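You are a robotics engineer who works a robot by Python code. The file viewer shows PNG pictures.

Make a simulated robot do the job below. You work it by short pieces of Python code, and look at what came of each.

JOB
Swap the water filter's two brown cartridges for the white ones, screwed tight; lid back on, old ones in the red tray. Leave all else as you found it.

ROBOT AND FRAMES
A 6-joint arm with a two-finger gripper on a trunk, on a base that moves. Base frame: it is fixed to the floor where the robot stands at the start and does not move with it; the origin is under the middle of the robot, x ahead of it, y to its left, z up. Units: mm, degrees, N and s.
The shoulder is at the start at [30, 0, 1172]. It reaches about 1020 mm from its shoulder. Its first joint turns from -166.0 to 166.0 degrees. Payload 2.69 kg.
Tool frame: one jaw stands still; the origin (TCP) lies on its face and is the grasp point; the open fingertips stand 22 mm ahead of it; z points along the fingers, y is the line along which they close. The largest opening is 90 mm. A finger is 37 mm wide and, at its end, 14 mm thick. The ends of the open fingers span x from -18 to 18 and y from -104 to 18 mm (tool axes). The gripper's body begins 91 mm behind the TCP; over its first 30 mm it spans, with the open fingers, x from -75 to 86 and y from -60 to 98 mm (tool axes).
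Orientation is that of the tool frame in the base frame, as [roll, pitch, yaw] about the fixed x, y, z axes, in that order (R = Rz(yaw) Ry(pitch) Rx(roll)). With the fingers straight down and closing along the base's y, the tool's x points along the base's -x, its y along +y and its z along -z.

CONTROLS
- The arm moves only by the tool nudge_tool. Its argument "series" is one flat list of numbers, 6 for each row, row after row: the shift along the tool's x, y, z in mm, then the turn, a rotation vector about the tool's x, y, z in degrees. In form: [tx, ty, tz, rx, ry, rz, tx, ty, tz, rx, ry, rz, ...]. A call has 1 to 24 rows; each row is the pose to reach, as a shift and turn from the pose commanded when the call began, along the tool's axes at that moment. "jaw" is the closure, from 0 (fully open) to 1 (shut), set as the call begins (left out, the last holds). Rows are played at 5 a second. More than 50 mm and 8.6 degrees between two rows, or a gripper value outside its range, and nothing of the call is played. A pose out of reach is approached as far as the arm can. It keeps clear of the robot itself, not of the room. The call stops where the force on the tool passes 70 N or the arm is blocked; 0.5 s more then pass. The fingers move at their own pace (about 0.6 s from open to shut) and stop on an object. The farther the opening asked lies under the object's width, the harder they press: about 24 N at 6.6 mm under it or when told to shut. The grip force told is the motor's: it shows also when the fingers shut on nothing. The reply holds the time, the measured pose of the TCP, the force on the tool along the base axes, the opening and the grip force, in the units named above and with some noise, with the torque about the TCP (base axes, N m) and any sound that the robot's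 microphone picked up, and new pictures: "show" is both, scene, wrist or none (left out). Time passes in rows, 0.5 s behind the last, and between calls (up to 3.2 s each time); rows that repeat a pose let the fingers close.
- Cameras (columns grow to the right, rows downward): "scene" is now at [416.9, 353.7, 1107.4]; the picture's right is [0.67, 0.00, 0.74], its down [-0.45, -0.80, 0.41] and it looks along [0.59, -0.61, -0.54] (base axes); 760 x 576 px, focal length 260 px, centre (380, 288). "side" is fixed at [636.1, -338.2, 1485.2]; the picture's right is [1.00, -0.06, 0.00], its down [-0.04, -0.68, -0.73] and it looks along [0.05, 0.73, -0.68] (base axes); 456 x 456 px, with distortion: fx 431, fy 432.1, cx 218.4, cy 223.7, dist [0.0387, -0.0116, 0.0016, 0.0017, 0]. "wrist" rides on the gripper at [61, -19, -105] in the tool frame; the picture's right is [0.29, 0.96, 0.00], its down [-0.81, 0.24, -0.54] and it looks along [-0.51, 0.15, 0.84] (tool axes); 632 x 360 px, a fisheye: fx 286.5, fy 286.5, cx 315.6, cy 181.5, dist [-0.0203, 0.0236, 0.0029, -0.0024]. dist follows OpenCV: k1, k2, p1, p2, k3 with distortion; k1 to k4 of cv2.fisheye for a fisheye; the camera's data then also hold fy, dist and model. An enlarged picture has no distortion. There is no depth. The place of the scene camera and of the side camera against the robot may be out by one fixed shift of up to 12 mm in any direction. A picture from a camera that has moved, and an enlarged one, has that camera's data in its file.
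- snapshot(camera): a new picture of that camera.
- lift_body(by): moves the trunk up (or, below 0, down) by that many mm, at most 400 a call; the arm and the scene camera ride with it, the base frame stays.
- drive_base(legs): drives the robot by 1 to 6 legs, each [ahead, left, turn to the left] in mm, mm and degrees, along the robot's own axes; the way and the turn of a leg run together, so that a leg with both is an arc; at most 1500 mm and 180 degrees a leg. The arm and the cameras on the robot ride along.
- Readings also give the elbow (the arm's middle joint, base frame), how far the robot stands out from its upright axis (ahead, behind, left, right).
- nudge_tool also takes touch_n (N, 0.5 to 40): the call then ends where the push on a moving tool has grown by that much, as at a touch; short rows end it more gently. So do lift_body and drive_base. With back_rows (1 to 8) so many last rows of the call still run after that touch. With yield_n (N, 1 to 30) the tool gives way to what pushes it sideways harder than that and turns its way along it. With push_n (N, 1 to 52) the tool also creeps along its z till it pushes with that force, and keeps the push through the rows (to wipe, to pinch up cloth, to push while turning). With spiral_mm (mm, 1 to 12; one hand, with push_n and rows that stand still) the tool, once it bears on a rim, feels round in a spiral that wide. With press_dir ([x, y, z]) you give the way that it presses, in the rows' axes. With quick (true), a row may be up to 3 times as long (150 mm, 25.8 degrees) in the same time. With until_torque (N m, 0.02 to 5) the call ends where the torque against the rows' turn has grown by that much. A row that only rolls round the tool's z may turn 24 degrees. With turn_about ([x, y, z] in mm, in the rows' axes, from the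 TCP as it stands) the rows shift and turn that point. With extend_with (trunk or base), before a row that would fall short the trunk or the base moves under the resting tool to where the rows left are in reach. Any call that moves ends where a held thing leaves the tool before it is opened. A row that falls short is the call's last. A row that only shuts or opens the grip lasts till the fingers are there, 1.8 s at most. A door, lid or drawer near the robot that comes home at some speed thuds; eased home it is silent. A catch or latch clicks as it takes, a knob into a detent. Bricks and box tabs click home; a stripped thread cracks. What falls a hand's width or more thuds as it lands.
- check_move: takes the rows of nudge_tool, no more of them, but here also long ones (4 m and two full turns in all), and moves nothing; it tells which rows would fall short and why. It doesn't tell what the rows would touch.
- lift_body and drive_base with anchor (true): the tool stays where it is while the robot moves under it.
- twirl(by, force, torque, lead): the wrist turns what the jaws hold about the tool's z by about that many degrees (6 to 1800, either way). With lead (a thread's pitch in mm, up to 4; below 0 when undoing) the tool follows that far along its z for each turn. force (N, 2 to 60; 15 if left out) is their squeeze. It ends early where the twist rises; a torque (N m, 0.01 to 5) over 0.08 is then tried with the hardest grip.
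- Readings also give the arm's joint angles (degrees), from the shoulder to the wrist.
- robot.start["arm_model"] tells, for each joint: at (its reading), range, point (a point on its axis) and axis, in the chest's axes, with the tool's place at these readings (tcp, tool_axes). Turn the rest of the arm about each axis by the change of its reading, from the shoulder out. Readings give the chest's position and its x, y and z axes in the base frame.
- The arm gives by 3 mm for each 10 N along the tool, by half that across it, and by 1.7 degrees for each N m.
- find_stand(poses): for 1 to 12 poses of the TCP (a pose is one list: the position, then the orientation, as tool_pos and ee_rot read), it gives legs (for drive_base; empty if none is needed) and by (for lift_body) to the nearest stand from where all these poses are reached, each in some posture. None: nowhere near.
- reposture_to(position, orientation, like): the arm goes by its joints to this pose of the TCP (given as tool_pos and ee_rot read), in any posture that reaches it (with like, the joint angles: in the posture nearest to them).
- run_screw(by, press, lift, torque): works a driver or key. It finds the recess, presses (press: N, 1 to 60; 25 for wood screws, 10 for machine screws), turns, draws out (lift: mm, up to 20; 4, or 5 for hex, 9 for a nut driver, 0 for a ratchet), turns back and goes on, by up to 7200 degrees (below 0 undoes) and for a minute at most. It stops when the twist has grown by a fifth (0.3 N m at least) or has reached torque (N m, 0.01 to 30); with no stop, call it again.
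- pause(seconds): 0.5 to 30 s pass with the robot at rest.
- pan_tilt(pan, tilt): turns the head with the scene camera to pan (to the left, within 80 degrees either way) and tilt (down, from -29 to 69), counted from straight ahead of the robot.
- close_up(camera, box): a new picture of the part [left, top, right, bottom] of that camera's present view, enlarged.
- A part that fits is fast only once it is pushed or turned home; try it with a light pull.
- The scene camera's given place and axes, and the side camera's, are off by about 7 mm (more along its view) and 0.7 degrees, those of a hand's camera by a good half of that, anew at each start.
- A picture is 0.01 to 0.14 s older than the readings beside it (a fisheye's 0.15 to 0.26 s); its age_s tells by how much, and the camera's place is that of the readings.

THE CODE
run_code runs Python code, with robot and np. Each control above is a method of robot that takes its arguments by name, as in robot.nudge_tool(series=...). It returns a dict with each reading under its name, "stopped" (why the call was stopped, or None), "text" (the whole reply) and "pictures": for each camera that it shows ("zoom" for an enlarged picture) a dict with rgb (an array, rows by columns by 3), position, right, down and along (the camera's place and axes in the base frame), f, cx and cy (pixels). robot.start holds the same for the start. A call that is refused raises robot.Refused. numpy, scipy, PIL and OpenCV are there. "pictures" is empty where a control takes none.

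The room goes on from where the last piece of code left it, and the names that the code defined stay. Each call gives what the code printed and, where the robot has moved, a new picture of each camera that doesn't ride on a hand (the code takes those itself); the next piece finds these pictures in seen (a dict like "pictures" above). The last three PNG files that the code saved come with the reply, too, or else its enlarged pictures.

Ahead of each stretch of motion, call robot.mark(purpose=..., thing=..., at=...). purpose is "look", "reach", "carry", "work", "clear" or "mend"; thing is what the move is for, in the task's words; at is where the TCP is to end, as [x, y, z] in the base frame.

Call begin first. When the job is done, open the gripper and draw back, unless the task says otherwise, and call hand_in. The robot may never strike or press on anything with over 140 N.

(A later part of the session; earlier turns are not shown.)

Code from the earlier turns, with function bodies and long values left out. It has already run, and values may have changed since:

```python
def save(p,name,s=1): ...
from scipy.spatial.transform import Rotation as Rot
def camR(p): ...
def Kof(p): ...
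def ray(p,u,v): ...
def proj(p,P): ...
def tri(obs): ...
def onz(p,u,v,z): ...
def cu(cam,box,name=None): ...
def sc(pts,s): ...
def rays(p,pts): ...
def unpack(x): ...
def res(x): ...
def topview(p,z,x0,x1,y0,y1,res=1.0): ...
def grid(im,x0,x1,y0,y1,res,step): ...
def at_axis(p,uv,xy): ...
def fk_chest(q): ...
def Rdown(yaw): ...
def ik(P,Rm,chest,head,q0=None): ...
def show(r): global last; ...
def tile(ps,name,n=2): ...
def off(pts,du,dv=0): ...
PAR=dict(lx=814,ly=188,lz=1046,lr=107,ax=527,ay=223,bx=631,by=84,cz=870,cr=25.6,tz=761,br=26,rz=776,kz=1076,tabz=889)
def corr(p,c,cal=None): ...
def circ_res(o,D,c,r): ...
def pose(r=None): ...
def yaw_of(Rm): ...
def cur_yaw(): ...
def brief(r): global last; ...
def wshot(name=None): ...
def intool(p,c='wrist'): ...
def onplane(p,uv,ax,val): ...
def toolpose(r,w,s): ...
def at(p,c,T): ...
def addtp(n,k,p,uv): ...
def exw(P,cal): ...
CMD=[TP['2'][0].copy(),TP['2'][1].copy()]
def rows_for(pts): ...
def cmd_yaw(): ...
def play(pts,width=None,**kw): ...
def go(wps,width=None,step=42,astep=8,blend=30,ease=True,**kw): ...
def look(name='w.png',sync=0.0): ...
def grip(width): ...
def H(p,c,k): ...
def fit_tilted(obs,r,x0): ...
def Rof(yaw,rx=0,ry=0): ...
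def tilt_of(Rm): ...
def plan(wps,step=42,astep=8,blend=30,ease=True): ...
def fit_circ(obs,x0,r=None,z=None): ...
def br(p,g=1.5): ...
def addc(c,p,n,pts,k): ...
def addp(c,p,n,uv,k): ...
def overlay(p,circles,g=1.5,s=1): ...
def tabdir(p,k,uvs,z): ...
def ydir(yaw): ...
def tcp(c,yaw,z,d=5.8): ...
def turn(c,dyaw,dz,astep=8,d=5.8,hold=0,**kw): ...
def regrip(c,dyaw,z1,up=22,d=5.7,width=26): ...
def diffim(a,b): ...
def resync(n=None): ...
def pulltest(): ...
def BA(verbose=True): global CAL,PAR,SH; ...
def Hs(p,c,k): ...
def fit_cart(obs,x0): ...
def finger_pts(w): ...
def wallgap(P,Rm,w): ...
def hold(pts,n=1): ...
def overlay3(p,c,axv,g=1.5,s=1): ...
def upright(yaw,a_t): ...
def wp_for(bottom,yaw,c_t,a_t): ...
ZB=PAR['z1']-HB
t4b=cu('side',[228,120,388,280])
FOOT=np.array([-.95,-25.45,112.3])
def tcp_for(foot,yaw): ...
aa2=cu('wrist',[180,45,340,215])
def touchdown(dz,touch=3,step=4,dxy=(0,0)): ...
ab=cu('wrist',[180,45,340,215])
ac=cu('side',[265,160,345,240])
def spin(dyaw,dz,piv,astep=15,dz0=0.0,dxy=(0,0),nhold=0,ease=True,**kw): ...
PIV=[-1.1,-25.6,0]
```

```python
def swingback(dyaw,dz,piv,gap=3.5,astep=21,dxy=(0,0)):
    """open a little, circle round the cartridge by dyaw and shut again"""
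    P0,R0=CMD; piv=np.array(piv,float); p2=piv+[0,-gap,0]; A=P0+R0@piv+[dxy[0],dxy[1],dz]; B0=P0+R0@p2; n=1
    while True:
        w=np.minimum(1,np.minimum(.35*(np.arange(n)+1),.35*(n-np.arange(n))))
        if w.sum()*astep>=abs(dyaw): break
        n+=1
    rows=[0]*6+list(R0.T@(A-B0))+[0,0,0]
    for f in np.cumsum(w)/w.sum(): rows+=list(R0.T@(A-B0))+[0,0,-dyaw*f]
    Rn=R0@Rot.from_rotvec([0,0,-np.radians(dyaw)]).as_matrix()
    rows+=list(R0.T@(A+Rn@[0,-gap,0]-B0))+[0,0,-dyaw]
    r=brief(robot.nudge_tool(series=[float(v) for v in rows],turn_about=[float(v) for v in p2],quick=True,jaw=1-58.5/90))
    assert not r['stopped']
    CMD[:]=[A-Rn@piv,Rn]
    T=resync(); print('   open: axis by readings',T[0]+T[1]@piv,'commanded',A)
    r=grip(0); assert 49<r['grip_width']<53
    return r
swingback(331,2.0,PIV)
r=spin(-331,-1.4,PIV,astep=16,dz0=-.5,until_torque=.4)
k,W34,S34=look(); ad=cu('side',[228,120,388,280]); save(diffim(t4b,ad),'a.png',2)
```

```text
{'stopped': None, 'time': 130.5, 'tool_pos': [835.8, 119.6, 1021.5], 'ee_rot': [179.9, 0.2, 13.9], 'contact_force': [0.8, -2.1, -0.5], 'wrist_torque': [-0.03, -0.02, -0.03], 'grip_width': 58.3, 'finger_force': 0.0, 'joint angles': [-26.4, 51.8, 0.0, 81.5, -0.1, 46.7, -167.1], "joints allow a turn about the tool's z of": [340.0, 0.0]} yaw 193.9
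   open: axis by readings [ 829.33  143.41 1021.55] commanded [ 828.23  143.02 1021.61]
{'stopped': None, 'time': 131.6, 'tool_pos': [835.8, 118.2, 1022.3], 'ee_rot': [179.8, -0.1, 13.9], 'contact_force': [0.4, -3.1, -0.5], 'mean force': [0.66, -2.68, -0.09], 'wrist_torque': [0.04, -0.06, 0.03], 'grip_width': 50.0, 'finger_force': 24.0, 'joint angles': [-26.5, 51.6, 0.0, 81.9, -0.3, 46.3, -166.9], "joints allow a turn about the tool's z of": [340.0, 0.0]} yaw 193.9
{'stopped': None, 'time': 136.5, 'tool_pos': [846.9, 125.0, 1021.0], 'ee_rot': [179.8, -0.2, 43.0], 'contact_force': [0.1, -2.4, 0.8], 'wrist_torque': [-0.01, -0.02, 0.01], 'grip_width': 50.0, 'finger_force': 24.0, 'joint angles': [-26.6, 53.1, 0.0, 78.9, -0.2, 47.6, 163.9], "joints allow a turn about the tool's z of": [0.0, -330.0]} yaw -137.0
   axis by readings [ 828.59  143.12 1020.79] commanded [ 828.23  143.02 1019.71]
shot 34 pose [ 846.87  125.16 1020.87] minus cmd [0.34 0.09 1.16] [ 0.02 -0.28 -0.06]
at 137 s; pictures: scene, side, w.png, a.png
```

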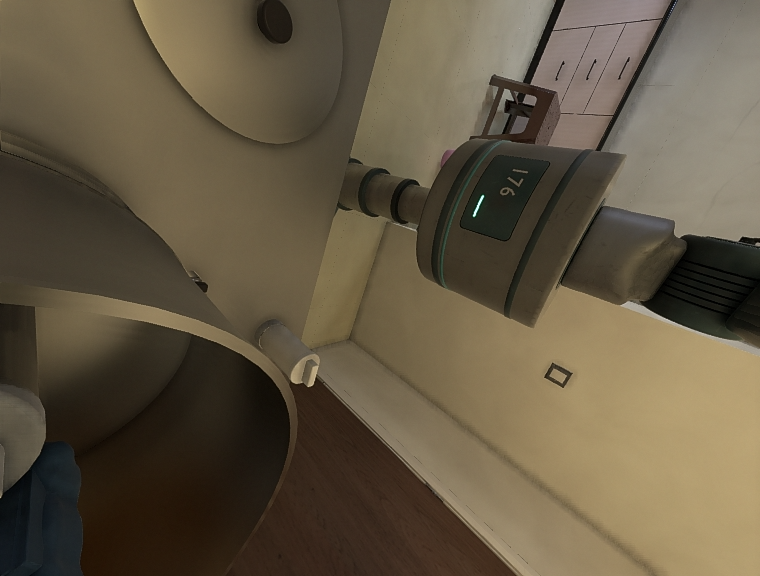

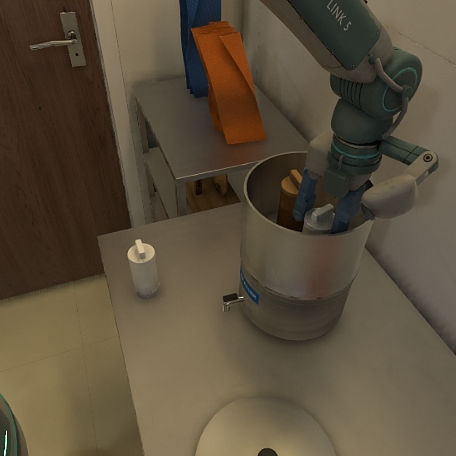

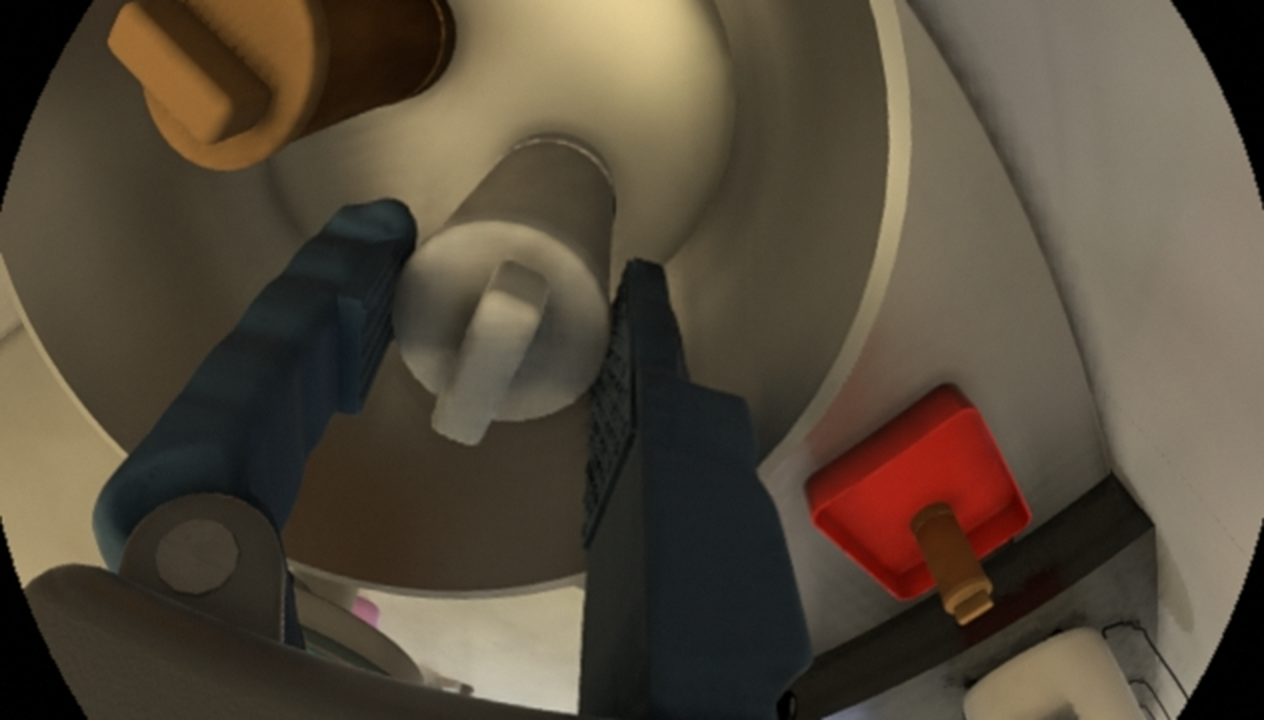

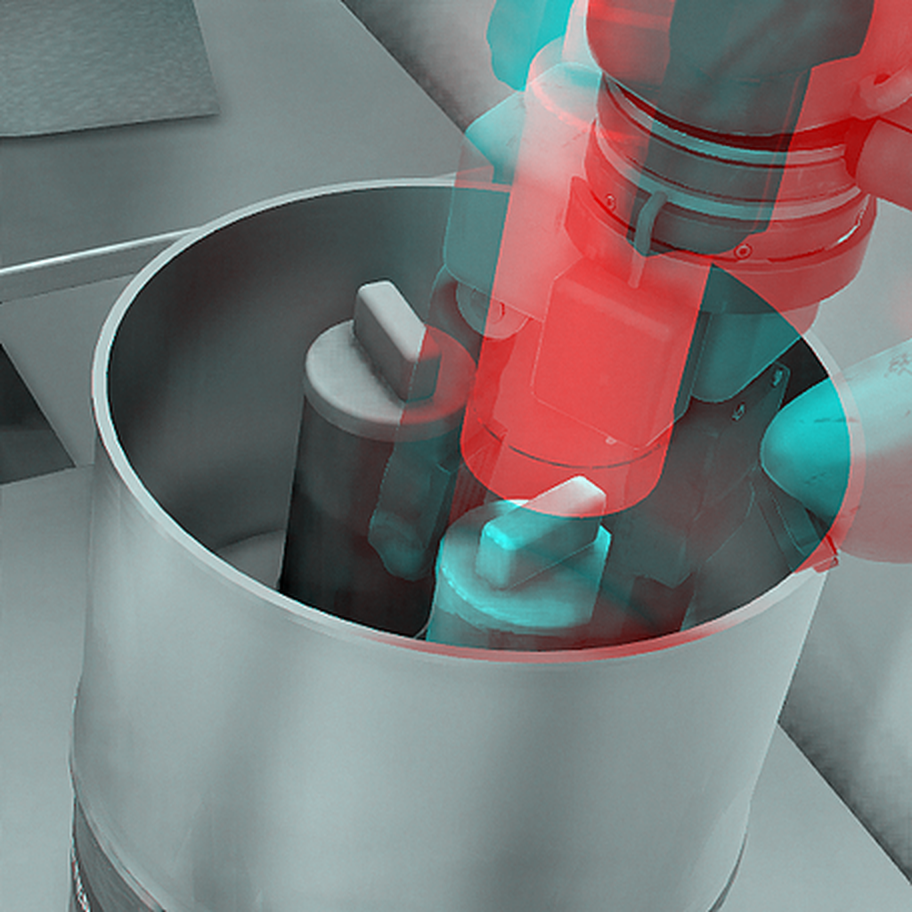

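```python
swingback(331,0.9,PIV,dxy=(0,-.5))
r=spin(-331,-1.4,PIV,astep=16,dz0=-.4,until_torque=.3)
print('stroke 3',r['stopped'])
if not r['stopped']:
    swingback(230,0.5,PIV); Y0=cur_yaw()
    r=spin(-170,-.7,PIV,astep=7.5,dz0=-1.0,until_torque=.25); print('turned',cur_yaw()-Y0)
k,W35,S35=look(); ad=cu('side',[228,120,388,280]); save(diffim(t4b,ad),'a.png',2)
```

```text
{'stopped': None, 'time': 141.3, 'tool_pos': [835.6, 119.0, 1021.2], 'ee_rot': [180.0, 0.2, 14.0], 'contact_force': [0.8, -1.5, -0.1], 'wrist_torque': [0.03, 0.0, -0.02], 'grip_width': 58.2, 'finger_force': 0.0, 'joint angles': [-26.4, 51.7, 0.0, 81.8, 0.0, 46.6, -167.4], "joints allow a turn about the tool's z of": [340.0, 0.0]} yaw 194.0
   open: axis by readings [ 828.41  142.91 1021.74] commanded [ 828.23  142.52 1020.61]
{'stopped': None, 'time': 142.3, 'tool_pos': [834.5, 118.3, 1022.1], 'ee_rot': [179.9, 0.0, 14.0], 'contact_force': [0.8, -3.5, -0.1], 'mean force': [0.59, -2.49, -0.57], 'wrist_torque': [0.05, -0.04, 0.0], 'grip_width': 50.4, 'finger_force': 23.7, 'joint angles': [-26.5, 51.5, 0.0, 82.1, -0.2, 46.2, -167.1], "joints allow a turn about the tool's z of": [340.0, 0.0]} yaw 194.0
{'stopped': None, 'time': 147.3, 'tool_pos': [846.1, 125.8, 1020.9], 'ee_rot': [179.9, -0.3, 42.6], 'contact_force': [1.3, -3.4, 0.7], 'wrist_torque': [0.01, -0.04, 0.06], 'grip_width': 50.4, 'finger_force': 23.7, 'joint angles': [-26.6, 53.1, 0.0, 79.1, -0.1, 47.4, 164.3], "joints allow a turn about the tool's z of": [0.0, -330.0]} yaw -137.4
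   axis by readings [ 827.79  143.3  1020.39] commanded [ 828.23  142.52 1018.81]
stroke 3 None
{'stopped': None, 'time': 151.0, 'tool_pos': [802.2, 141.6, 1020.5], 'ee_rot': [-179.8, 0.2, -87.0], 'contact_force': [0.1, -0.2, -0.9], 'wrist_torque': [0.01, 0.03, -0.02], 'grip_width': 58.1, 'finger_force': 0.0, 'joint angles': [-29.6, 49.5, 0.0, 86.7, 0.0, 43.3, -63.2], "joints allow a turn about the tool's z of": [230.0, -110.0]} yaw 93.0
   open: axis by readings [ 828.18  143.15 1020.82] commanded [ 828.23  142.52 1019.31]
{'stopped': None, 'time': 152.1, 'tool_pos': [802.4, 141.5, 1020.9], 'ee_rot': [-179.9, 0.1, -87.1], 'contact_force': [2.8, -0.4, 1.0], 'mean force': [0.71, 0.3, 0.93], 'wrist_torque': [-0.02, -0.02, 0.0], 'grip_width': 49.8, 'finger_force': 24.3, 'joint angles': [-29.6, 49.5, 0.0, 86.6, 0.0, 43.6, -63.0], "joints allow a turn about the tool's z of": [230.0, -110.0]} yaw 92.9
Traceback (most recent call last):
  File "code63", line 7, in <module>
    r=spin(-170,-.7,PIV,astep=7.5,dz0=-1.0,until_torque=.25); print('turned',cur_yaw()-Y0)
  File "code60", line 15, in spin
    r=brief(robot.nudge_tool(series=[float(v) for v in rows],turn_about=[float(v) for v in piv],**kw))
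            ~~~~~~~~~~~~~~~~^^^^^^^^^^^^^^^^^^^^^^^^^^^^^^^^^^^^^^^^^^^^^^^^^^^^^^^^^^^^^^^^^^^^^^^^^
Refused: series must be a list of 6 to 144 entries
at 152 s; pictures: scene, side
```

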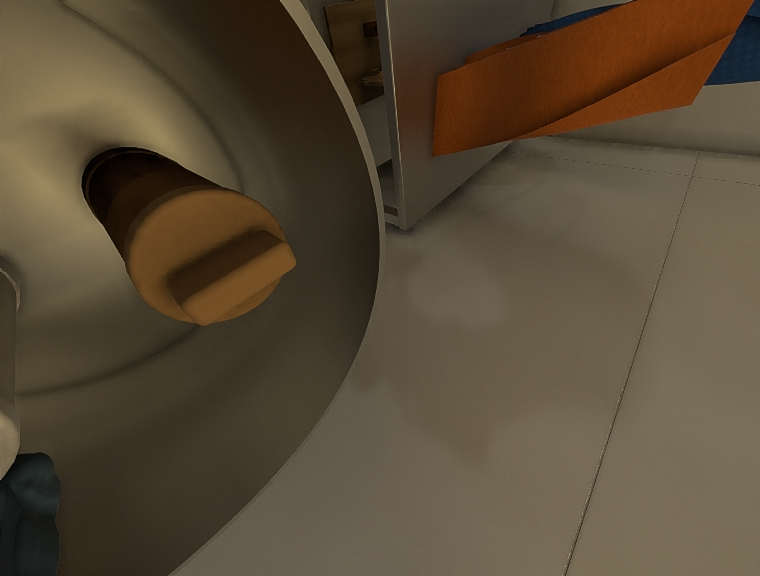

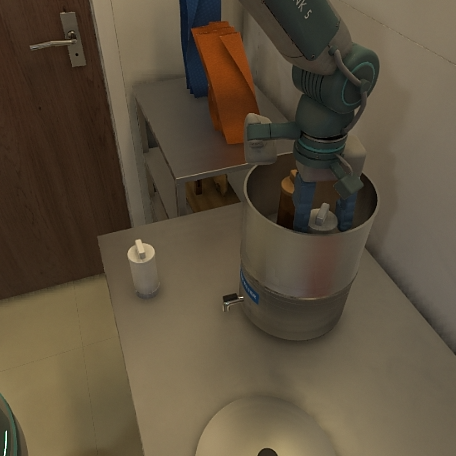

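```python
Y0=cur_yaw()
r=spin(-160,-.7,PIV,astep=7.5,dz0=-.2,until_torque=.25); print('turned',cur_yaw()-Y0)
k,W35,S35=look(); ad=cu('side',[228,120,388,280]); save(diffim(t4b,ad),'a.png',2)
```

```text
{'stopped': 'stopped in row 12: the torque grew by the amount asked; the commanded pose is now the measured one', 'time': 155.1, 'tool_pos': [820.9, 167.9, 1020.1], 'ee_rot': [-179.8, -0.1, -164.7], 'contact_force': [2.8, 0.2, 0.5], 'wrist_torque': [0.05, -0.01, -0.17], 'grip_width': 49.7, 'finger_force': 23.8, 'joint angles': [-30.8, 52.9, 0.0, 79.2, 0.0, 47.8, 15.8], "joints allow a turn about the tool's z of": [150.0, -180.0], 'stopped in row 12': 'the torque grew by the amount asked; the commanded pose is now the measured one'} yaw 15.3
   axis by readings [ 828.45  142.61 1020.56] commanded [ 828.45  142.61 1020.56]
turned -77.59999999999998
shot 35 pose [ 820.64  167.02 1020.5 ] minus cmd [0. 0. 0.] [0. 0. 0.]
at 155 s; pictures: scene, side, w.png, a.png
```

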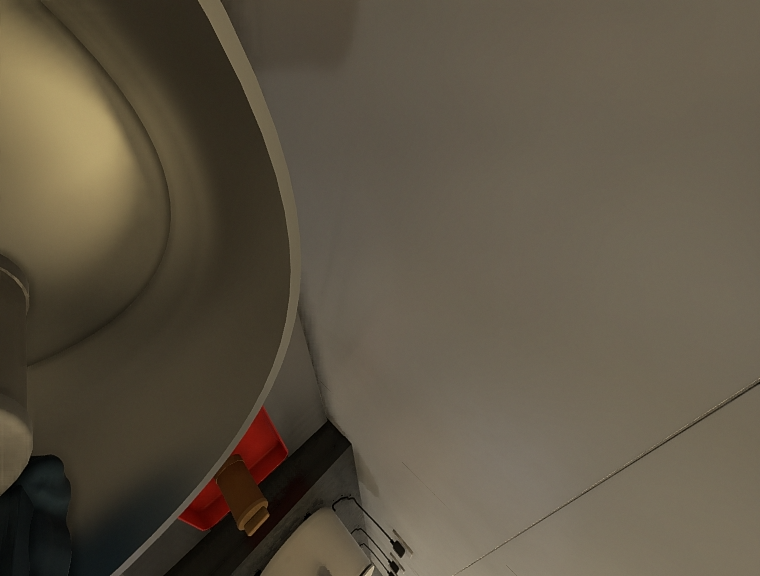

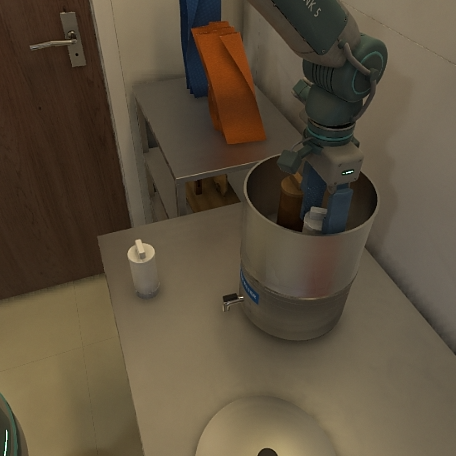

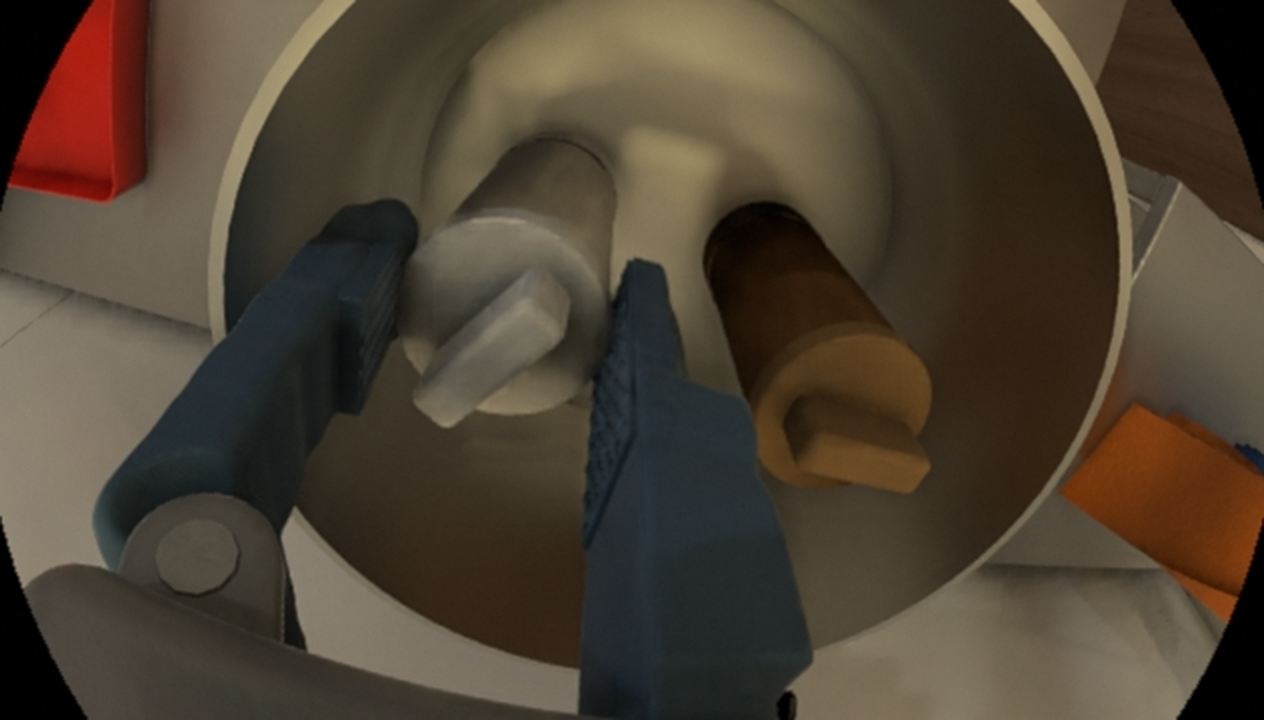

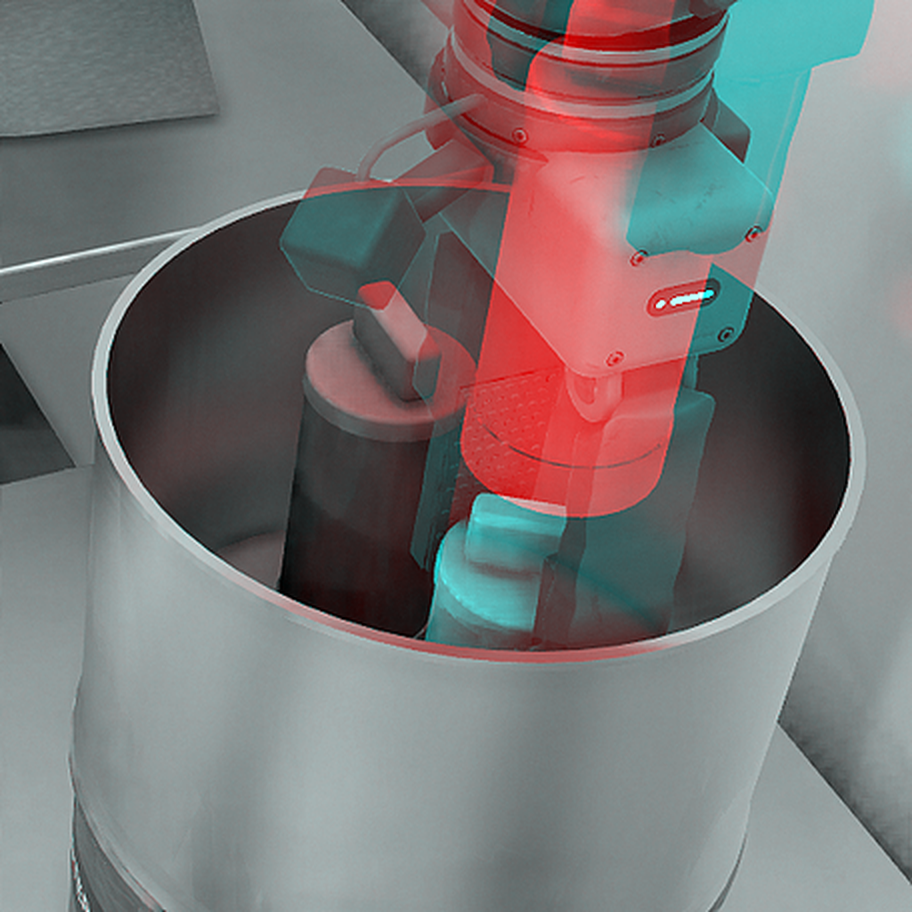

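```python
ae=cu('wrist',[180,45,340,215]); Y0=cur_yaw()
r=spin(-12,-.05,PIV,astep=1.5,dz0=-.8,nhold=2,until_torque=1.0); print('turned',cur_yaw()-Y0)
k,W36,S36=look(); ad=cu('side',[228,120,388,280]); af=cu('wrist',[180,45,340,215]); tile([diffim(ae,af),diffim(t4b,ad)],'a.png')
```

```text
{'stopped': None, 'time': 158.8, 'tool_pos': [825.3, 168.5, 1021.7], 'ee_rot': [-179.7, -0.4, -174.4], 'contact_force': [0.5, -1.3, 1.9], 'mean force': [0.51, -1.15, 1.6], 'wrist_torque': [0.01, 0.02, 0.95], 'grip_width': 50.1, 'finger_force': 24.1, 'joint angles': [-30.7, 53.8, 0.0, 77.4, 0.0, 49.0, 25.3], "joints allow a turn about the tool's z of": [140.0, -200.0]} yaw 5.6
   axis by readings [ 828.83  142.71 1021.14] commanded [ 828.45  142.61 1019.71]
turned -9.700000000000037
shot 36 pose [ 825.21  168.07 1021.04] minus cmd [-0.68 -0.03  1.41] [-0.1   0.34  2.37]
at 159 s; pictures: scene, side, w.png, a.png
```

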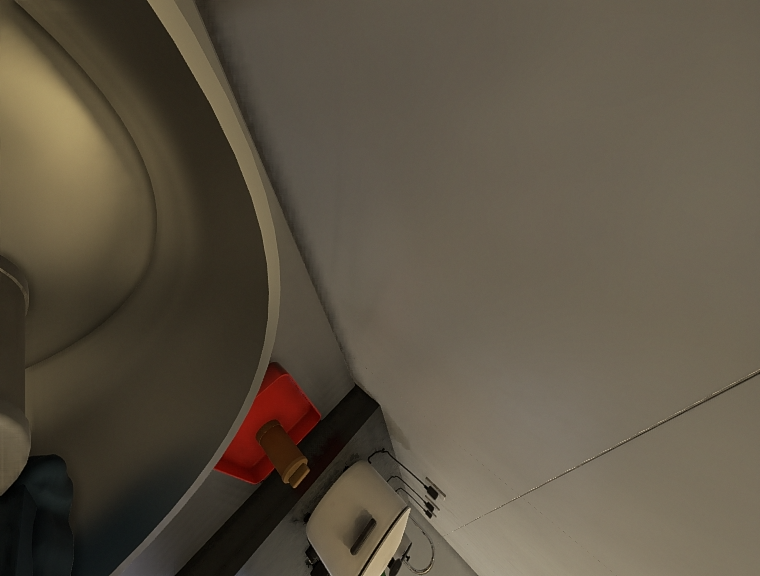

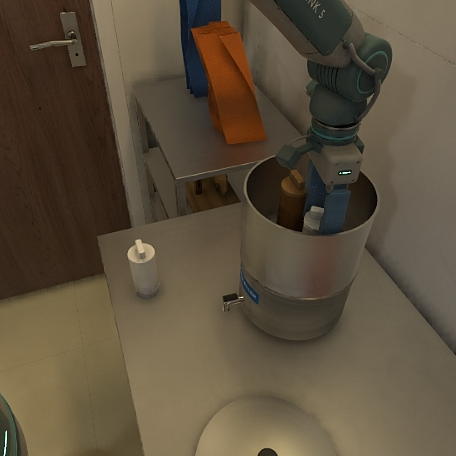

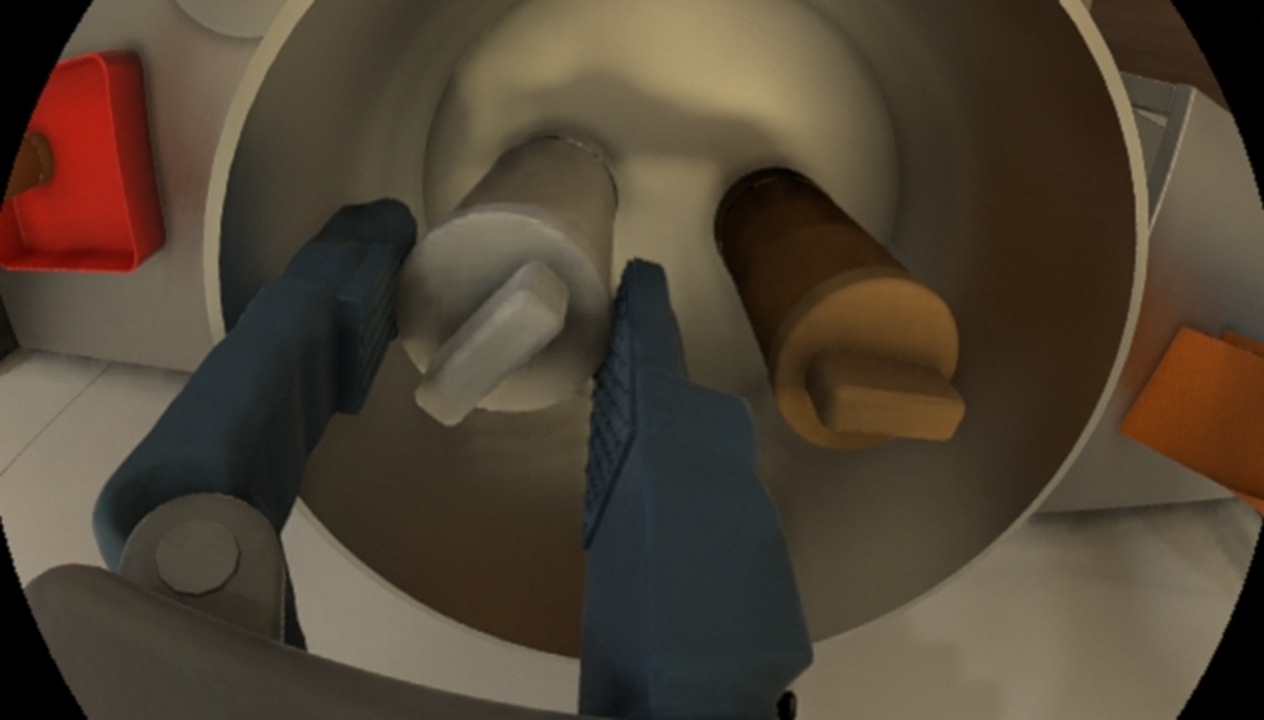

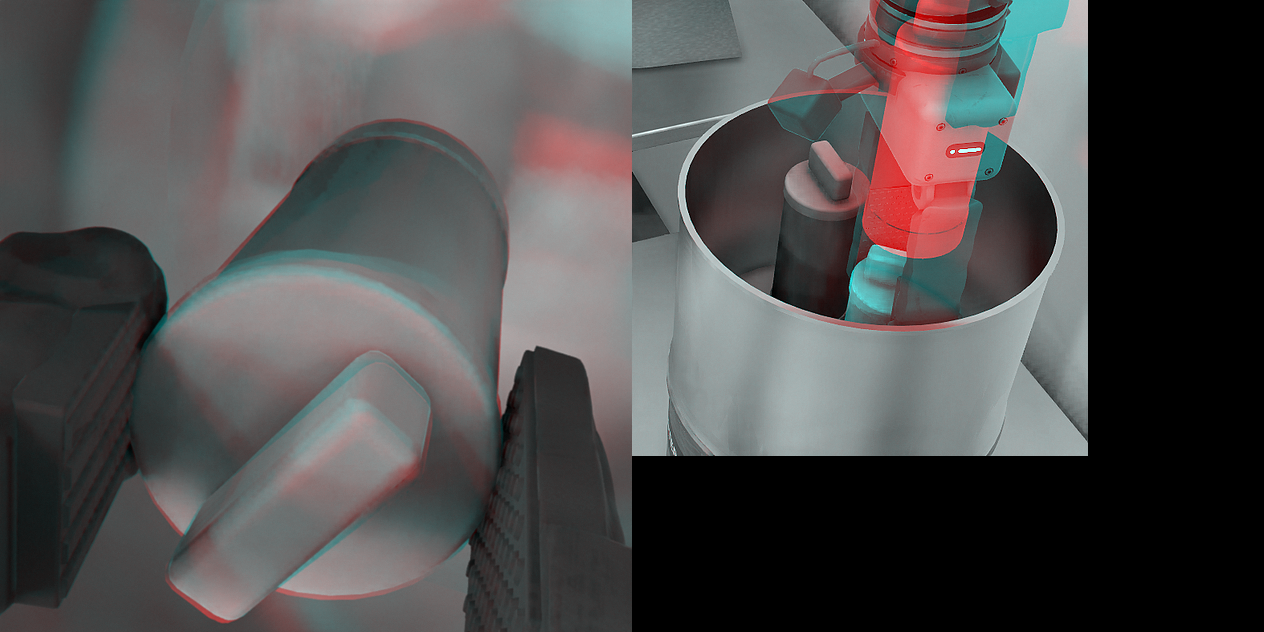

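```python
ag=cu('side',[280,180,356,256]); Y0=cur_yaw()
r=spin(-4,0,PIV,astep=1.5,nhold=2,until_torque=.5); print('turned',cur_yaw()-Y0)
k,W37,S37=look(None); ad=cu('side',[228,120,388,280]); af2=cu('wrist',[180,45,340,215]); ag2=cu('side',[280,180,356,256]); ah=cu('wrist',[350,75,490,230])
tile([diffim(af,af2),diffim(t4b,ad)],'a.png'); save(diffim(ag,ag2),'b.png',2); tile([br(af),br(af2),br(ah)],'c.png',3)
```

```text
{'stopped': None, 'time': 160.3, 'tool_pos': [827.9, 168.4, 1020.6], 'ee_rot': [180.0, -0.4, -178.6], 'contact_force': [3.1, -1.4, 0.6], 'mean force': [3.45, -1.43, 1.39], 'wrist_torque': [0.1, 0.03, 0.88], 'grip_width': 50.2, 'finger_force': 23.9, 'joint angles': [-30.6, 53.9, 0.0, 77.3, 0.1, 48.9, 29.3], "joints allow a turn about the tool's z of": [140.0, -200.0]} yaw 1.4
   axis by readings [ 829.31  142.28 1020.26] commanded [ 828.45  142.61 1019.71]
turned -4.199999999999992
shot 37 pose [ 827.57  167.84 1020.24] minus cmd [-0.09 -0.38  0.61] [0.13 0.31 2.12]
at 160 s; pictures: scene, side, a.png, b.png, c.png
```

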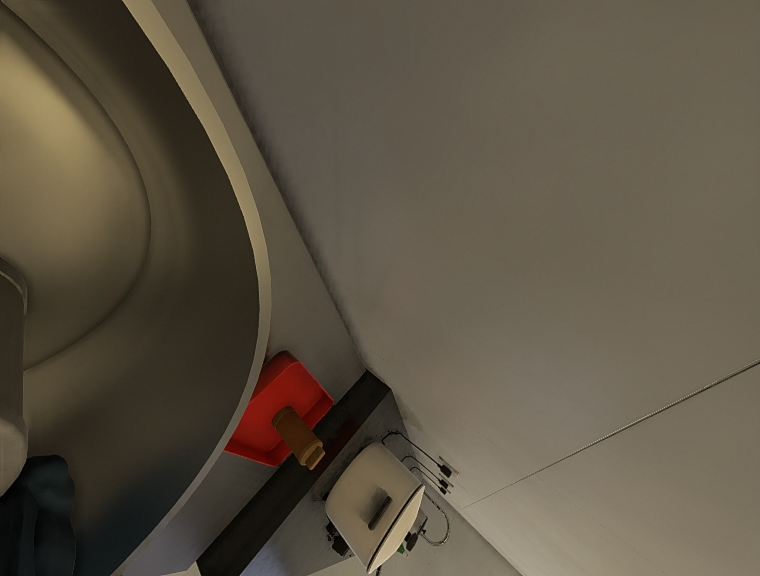

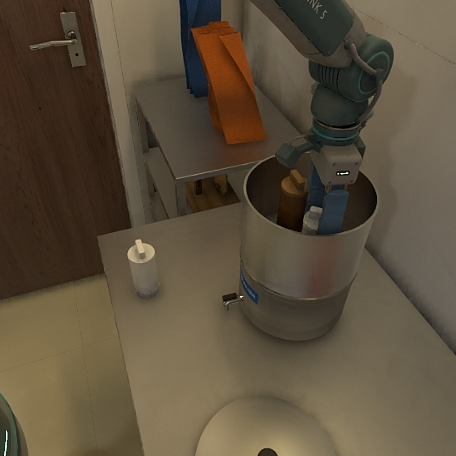

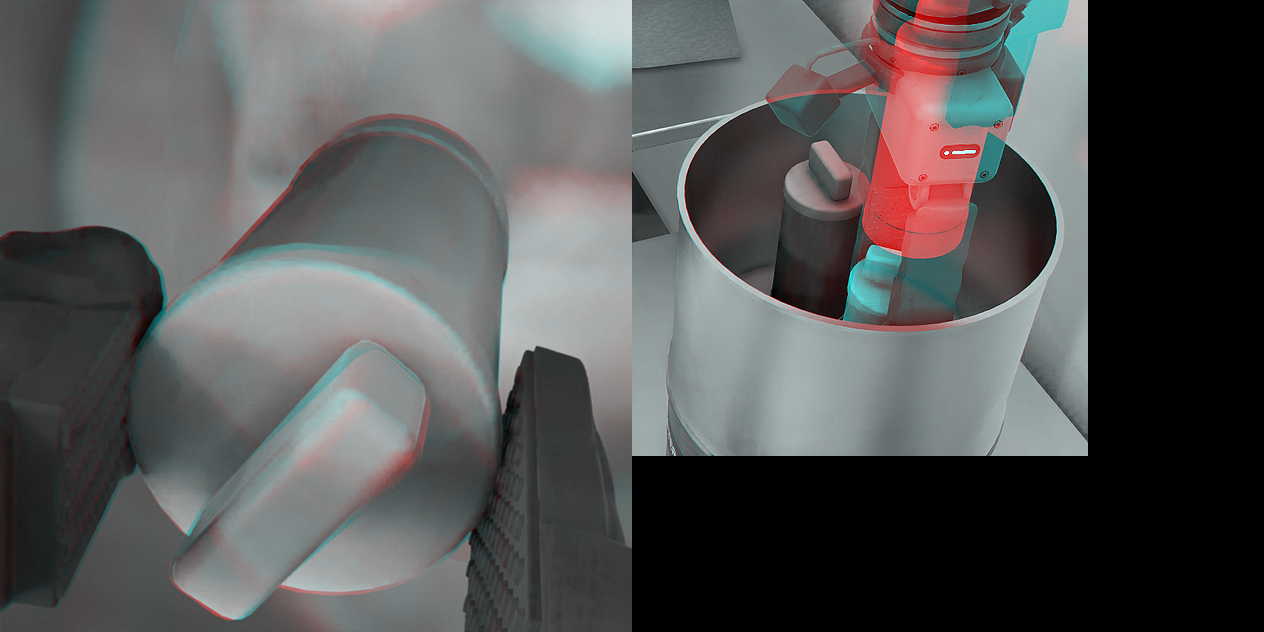

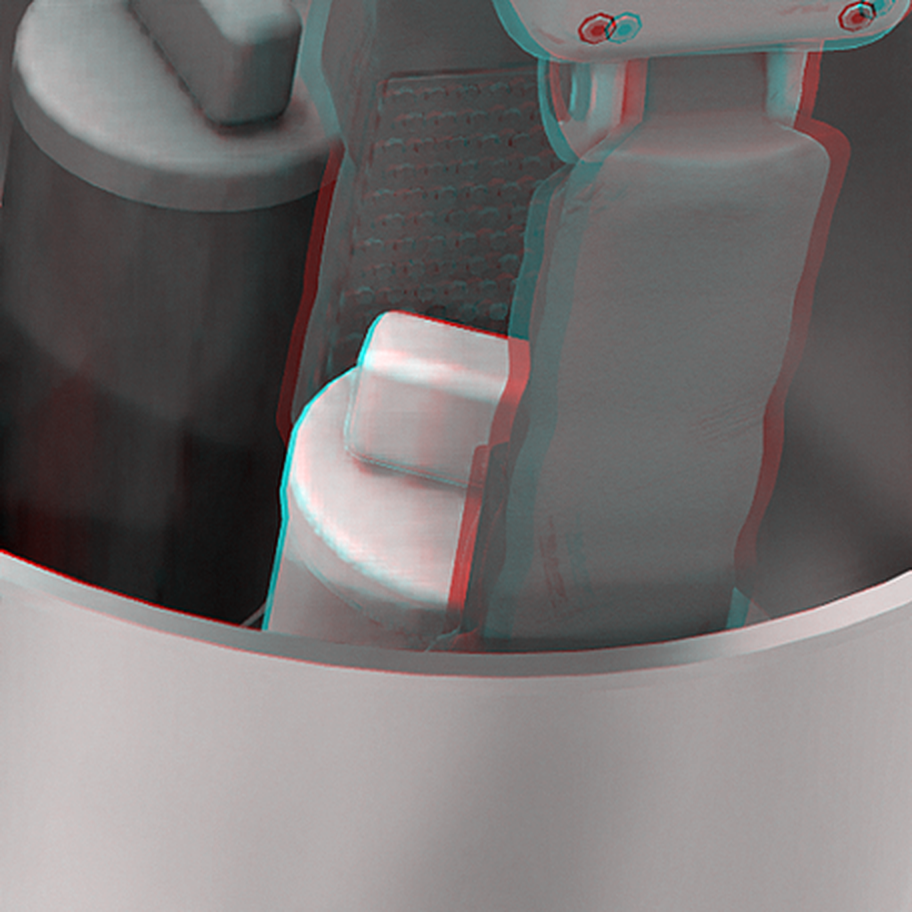

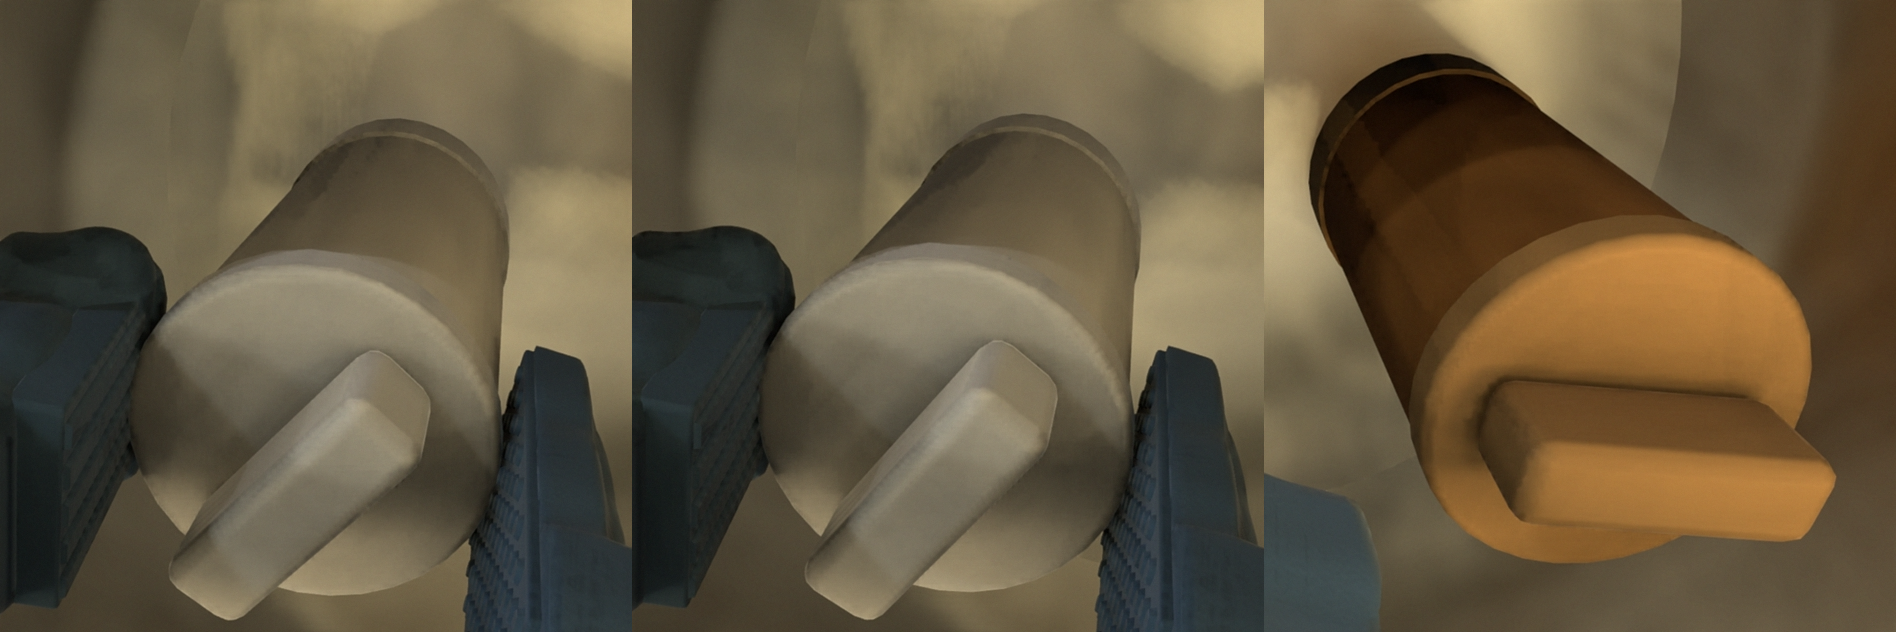

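```python
c,e_=fit_circ([(H(ah,'wrist','37'),off([(1670,233),(1580,248),(1500,295),(1442,360),(1420,440),(1440,505),(1495,547),(1580,563),(1650,550),(1805,410),(1811,350),(1790,290),(1740,248)],1264))],[805,230,1017,26],r=26,z=PAR['z1']); print(c,e_)
C2=(c[:2]+2*np.array([805.8,232.6]))/3; print(C2)
assert np.linalg.norm(c[:2]-C2)<3
P,Rm=CMD[0].copy(),CMD[1].copy(); y_=cmd_yaw()
robot.mark(purpose='clear',thing='white cartridge',at=list(P+[0,3,50]))
grip(59)
robot.mark(purpose='reach',thing='brown cartridge',at=list(tcp(C2,0,1020,26)[:3]))
pts=[(P+Rm@[0,3,0]+[0,0,2],Rm)]+plan([(*(P+Rm@[0,3.6,0]+[0,0,5]),y_),(*(P+Rm@[0,3.6,0]+[0,0,60]),y_),tcp(C2,0,1080,29.5),tcp(C2,0,1064,29.5)],step=25,blend=14)
play(hold(pts,1))
k,W38,S38=look(sync=.8); ai=cu('wrist',[195,35,335,175]); save(overlay(H(ai,'wrist',k),[((*C2,PAR['z1']),26),((*C2,ZB),26.1)],s=1.5),'a.png')
```

```text
[ 806.44  232.2  1017.15   26.  ] 0.19
[806.01 232.47]
{'stopped': None, 'time': 162.1, 'tool_pos': [828.1, 168.6, 1020.9], 'ee_rot': [-179.9, 0.2, -179.9], 'contact_force': [-0.6, 2.8, 0.4], 'mean force': [-0.4, 0.81, -0.46], 'wrist_torque': [0.0, 0.01, 0.0], 'grip_width': 59.5, 'finger_force': 0.1, 'joint angles': [-30.6, 53.8, 0.0, 77.5, -0.1, 48.5, 30.9], "joints allow a turn about the tool's z of": [140.0, -200.0]} yaw 0.1
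{'stopped': None, 'time': 164.5, 'tool_pos': [806.1, 261.4, 1064.6], 'ee_rot': [179.9, -0.1, -179.6], 'contact_force': [-0.3, 0.0, 0.0], 'wrist_torque': [0.0, -0.01, 0.02], 'grip_width': 59.5, 'finger_force': 0.0, 'joint angles': [-38.0, 54.9, 0.0, 67.3, 0.1, 57.5, 37.8], "joints allow a turn about the tool's z of": [130.0, -210.0]} yaw 0.4
shot 38 pose [ 805.69  261.08 1064.13] minus cmd [-0.32 -0.88  0.13] [0.08 0.1  0.48]
at 165 s; pictures: scene, side, w.png, a.png
```

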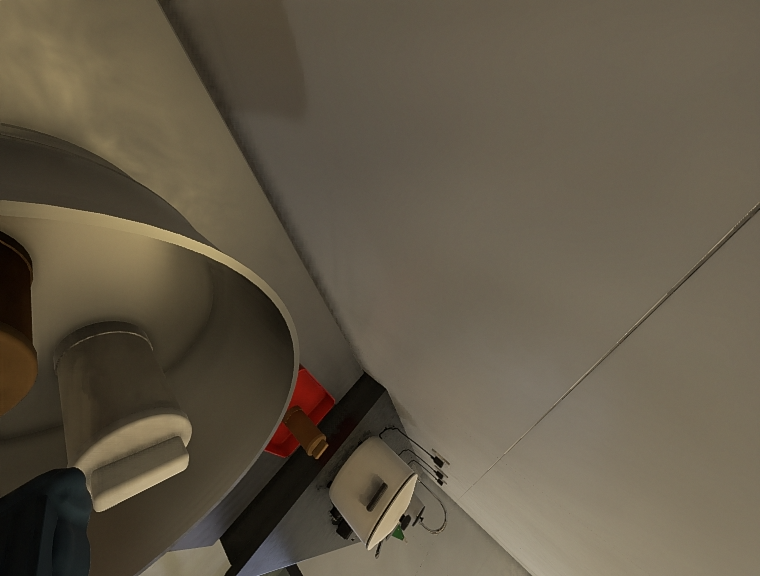

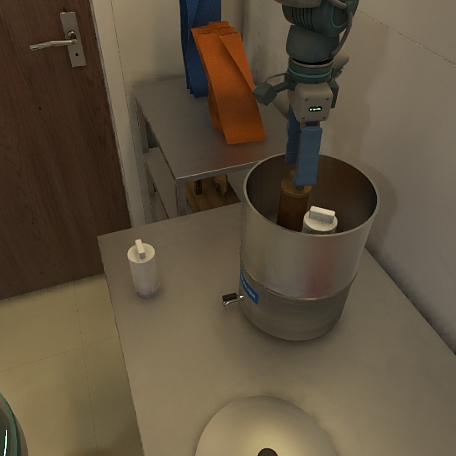

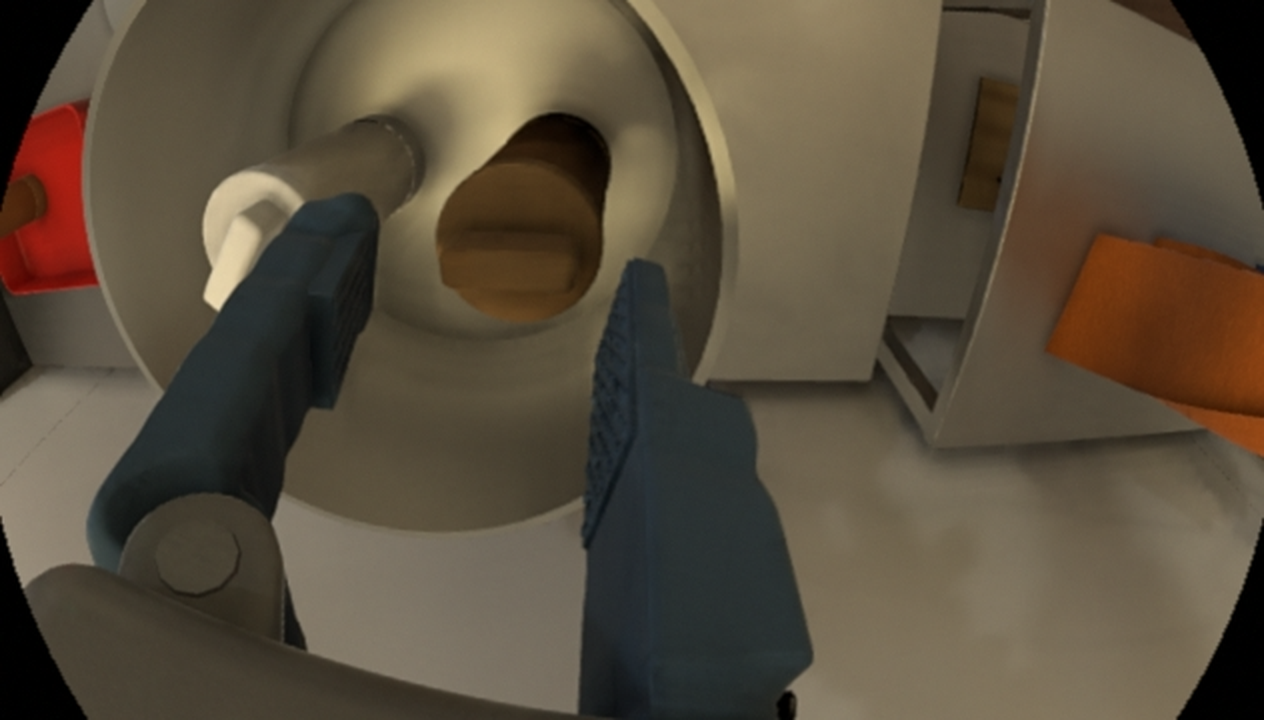

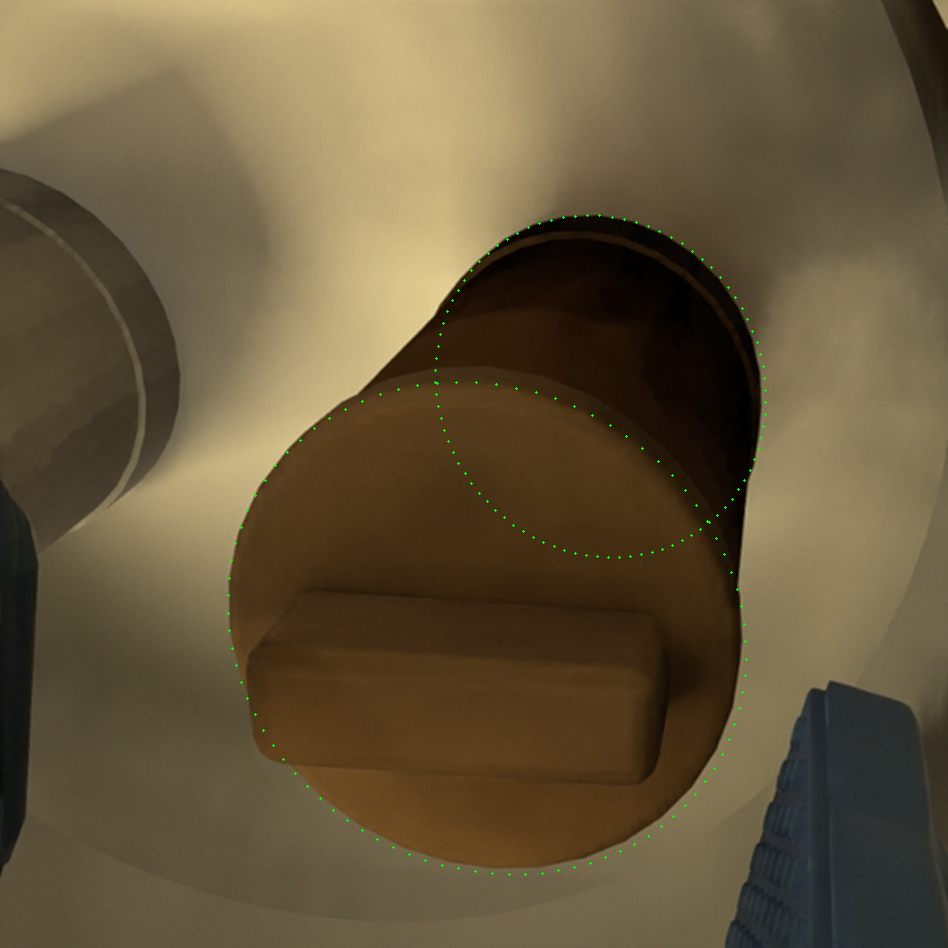

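```python
C2=np.array([805.8,232.3])
r=go([tcp(C2,0,1023,29.5),tcp(C2,0,1020.5,25.9)],step=12,blend=2,touch_n=6); assert not r['stopped']
r=grip(0); assert 49<r['grip_width']<53
PIV=[0,-25.6,0]; aj0=cu('side',[228,120,388,280])
robot.mark(purpose='work',thing='brown cartridge',at=list(tcp(C2,198,1025,25.6)[:3]))
r=spin(30,.15,PIV,astep=5,until_torque=1.5)
k,W39,S39=look(); ad=cu('side',[228,120,388,280]); save(diffim(aj0,ad),'a.png',2)
```

```text
{'stopped': None, 'time': 166.8, 'tool_pos': [806.0, 257.5, 1020.8], 'ee_rot': [179.9, 0.0, 179.9], 'contact_force': [-0.9, 2.0, -0.1], 'wrist_torque': [0.01, 0.02, 0.0], 'grip_width': 59.5, 'finger_force': 0.0, 'joint angles': [-37.8, 58.1, 0.0, 68.2, 0.2, 53.5, 38.0], "joints allow a turn about the tool's z of": [130.0, -210.0]} yaw -0.1
{'stopped': None, 'time': 167.9, 'tool_pos': [806.0, 257.2, 1020.9], 'ee_rot': [179.9, 0.1, 180.0], 'contact_force': [-0.8, -1.2, 0.8], 'mean force': [0.03, 0.71, -0.12], 'wrist_torque': [0.06, -0.04, -0.01], 'grip_width': 50.0, 'finger_force': 23.4, 'joint angles': [-37.8, 58.0, 0.0, 68.5, 0.0, 53.2, 38.1], "joints allow a turn about the tool's z of": [130.0, -210.0]} yaw -0.0
{'stopped': None, 'time': 169.8, 'tool_pos': [793.9, 254.3, 1021.7], 'ee_rot': [-180.0, 0.2, -150.3], 'contact_force': [-1.9, -4.4, 1.7], 'wrist_torque': [0.1, 0.0, -0.17], 'grip_width': 50.0, 'finger_force': 24.0, 'joint angles': [-38.3, 56.5, 0.0, 71.7, 0.0, 51.6, 8.8], "joints allow a turn about the tool's z of": [160.0, -180.0]} yaw 29.7
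   axis by readings [ 805.85  231.06 1021.52] commanded [ 805.8   232.6  1020.65]
shot 39 pose [ 793.15  253.29 1021.53] minus cmd [ 0.15 -1.48  0.88] [ 0.05 -0.06 -0.27]
at 170 s; pictures: scene, side, w.png, a.png
```

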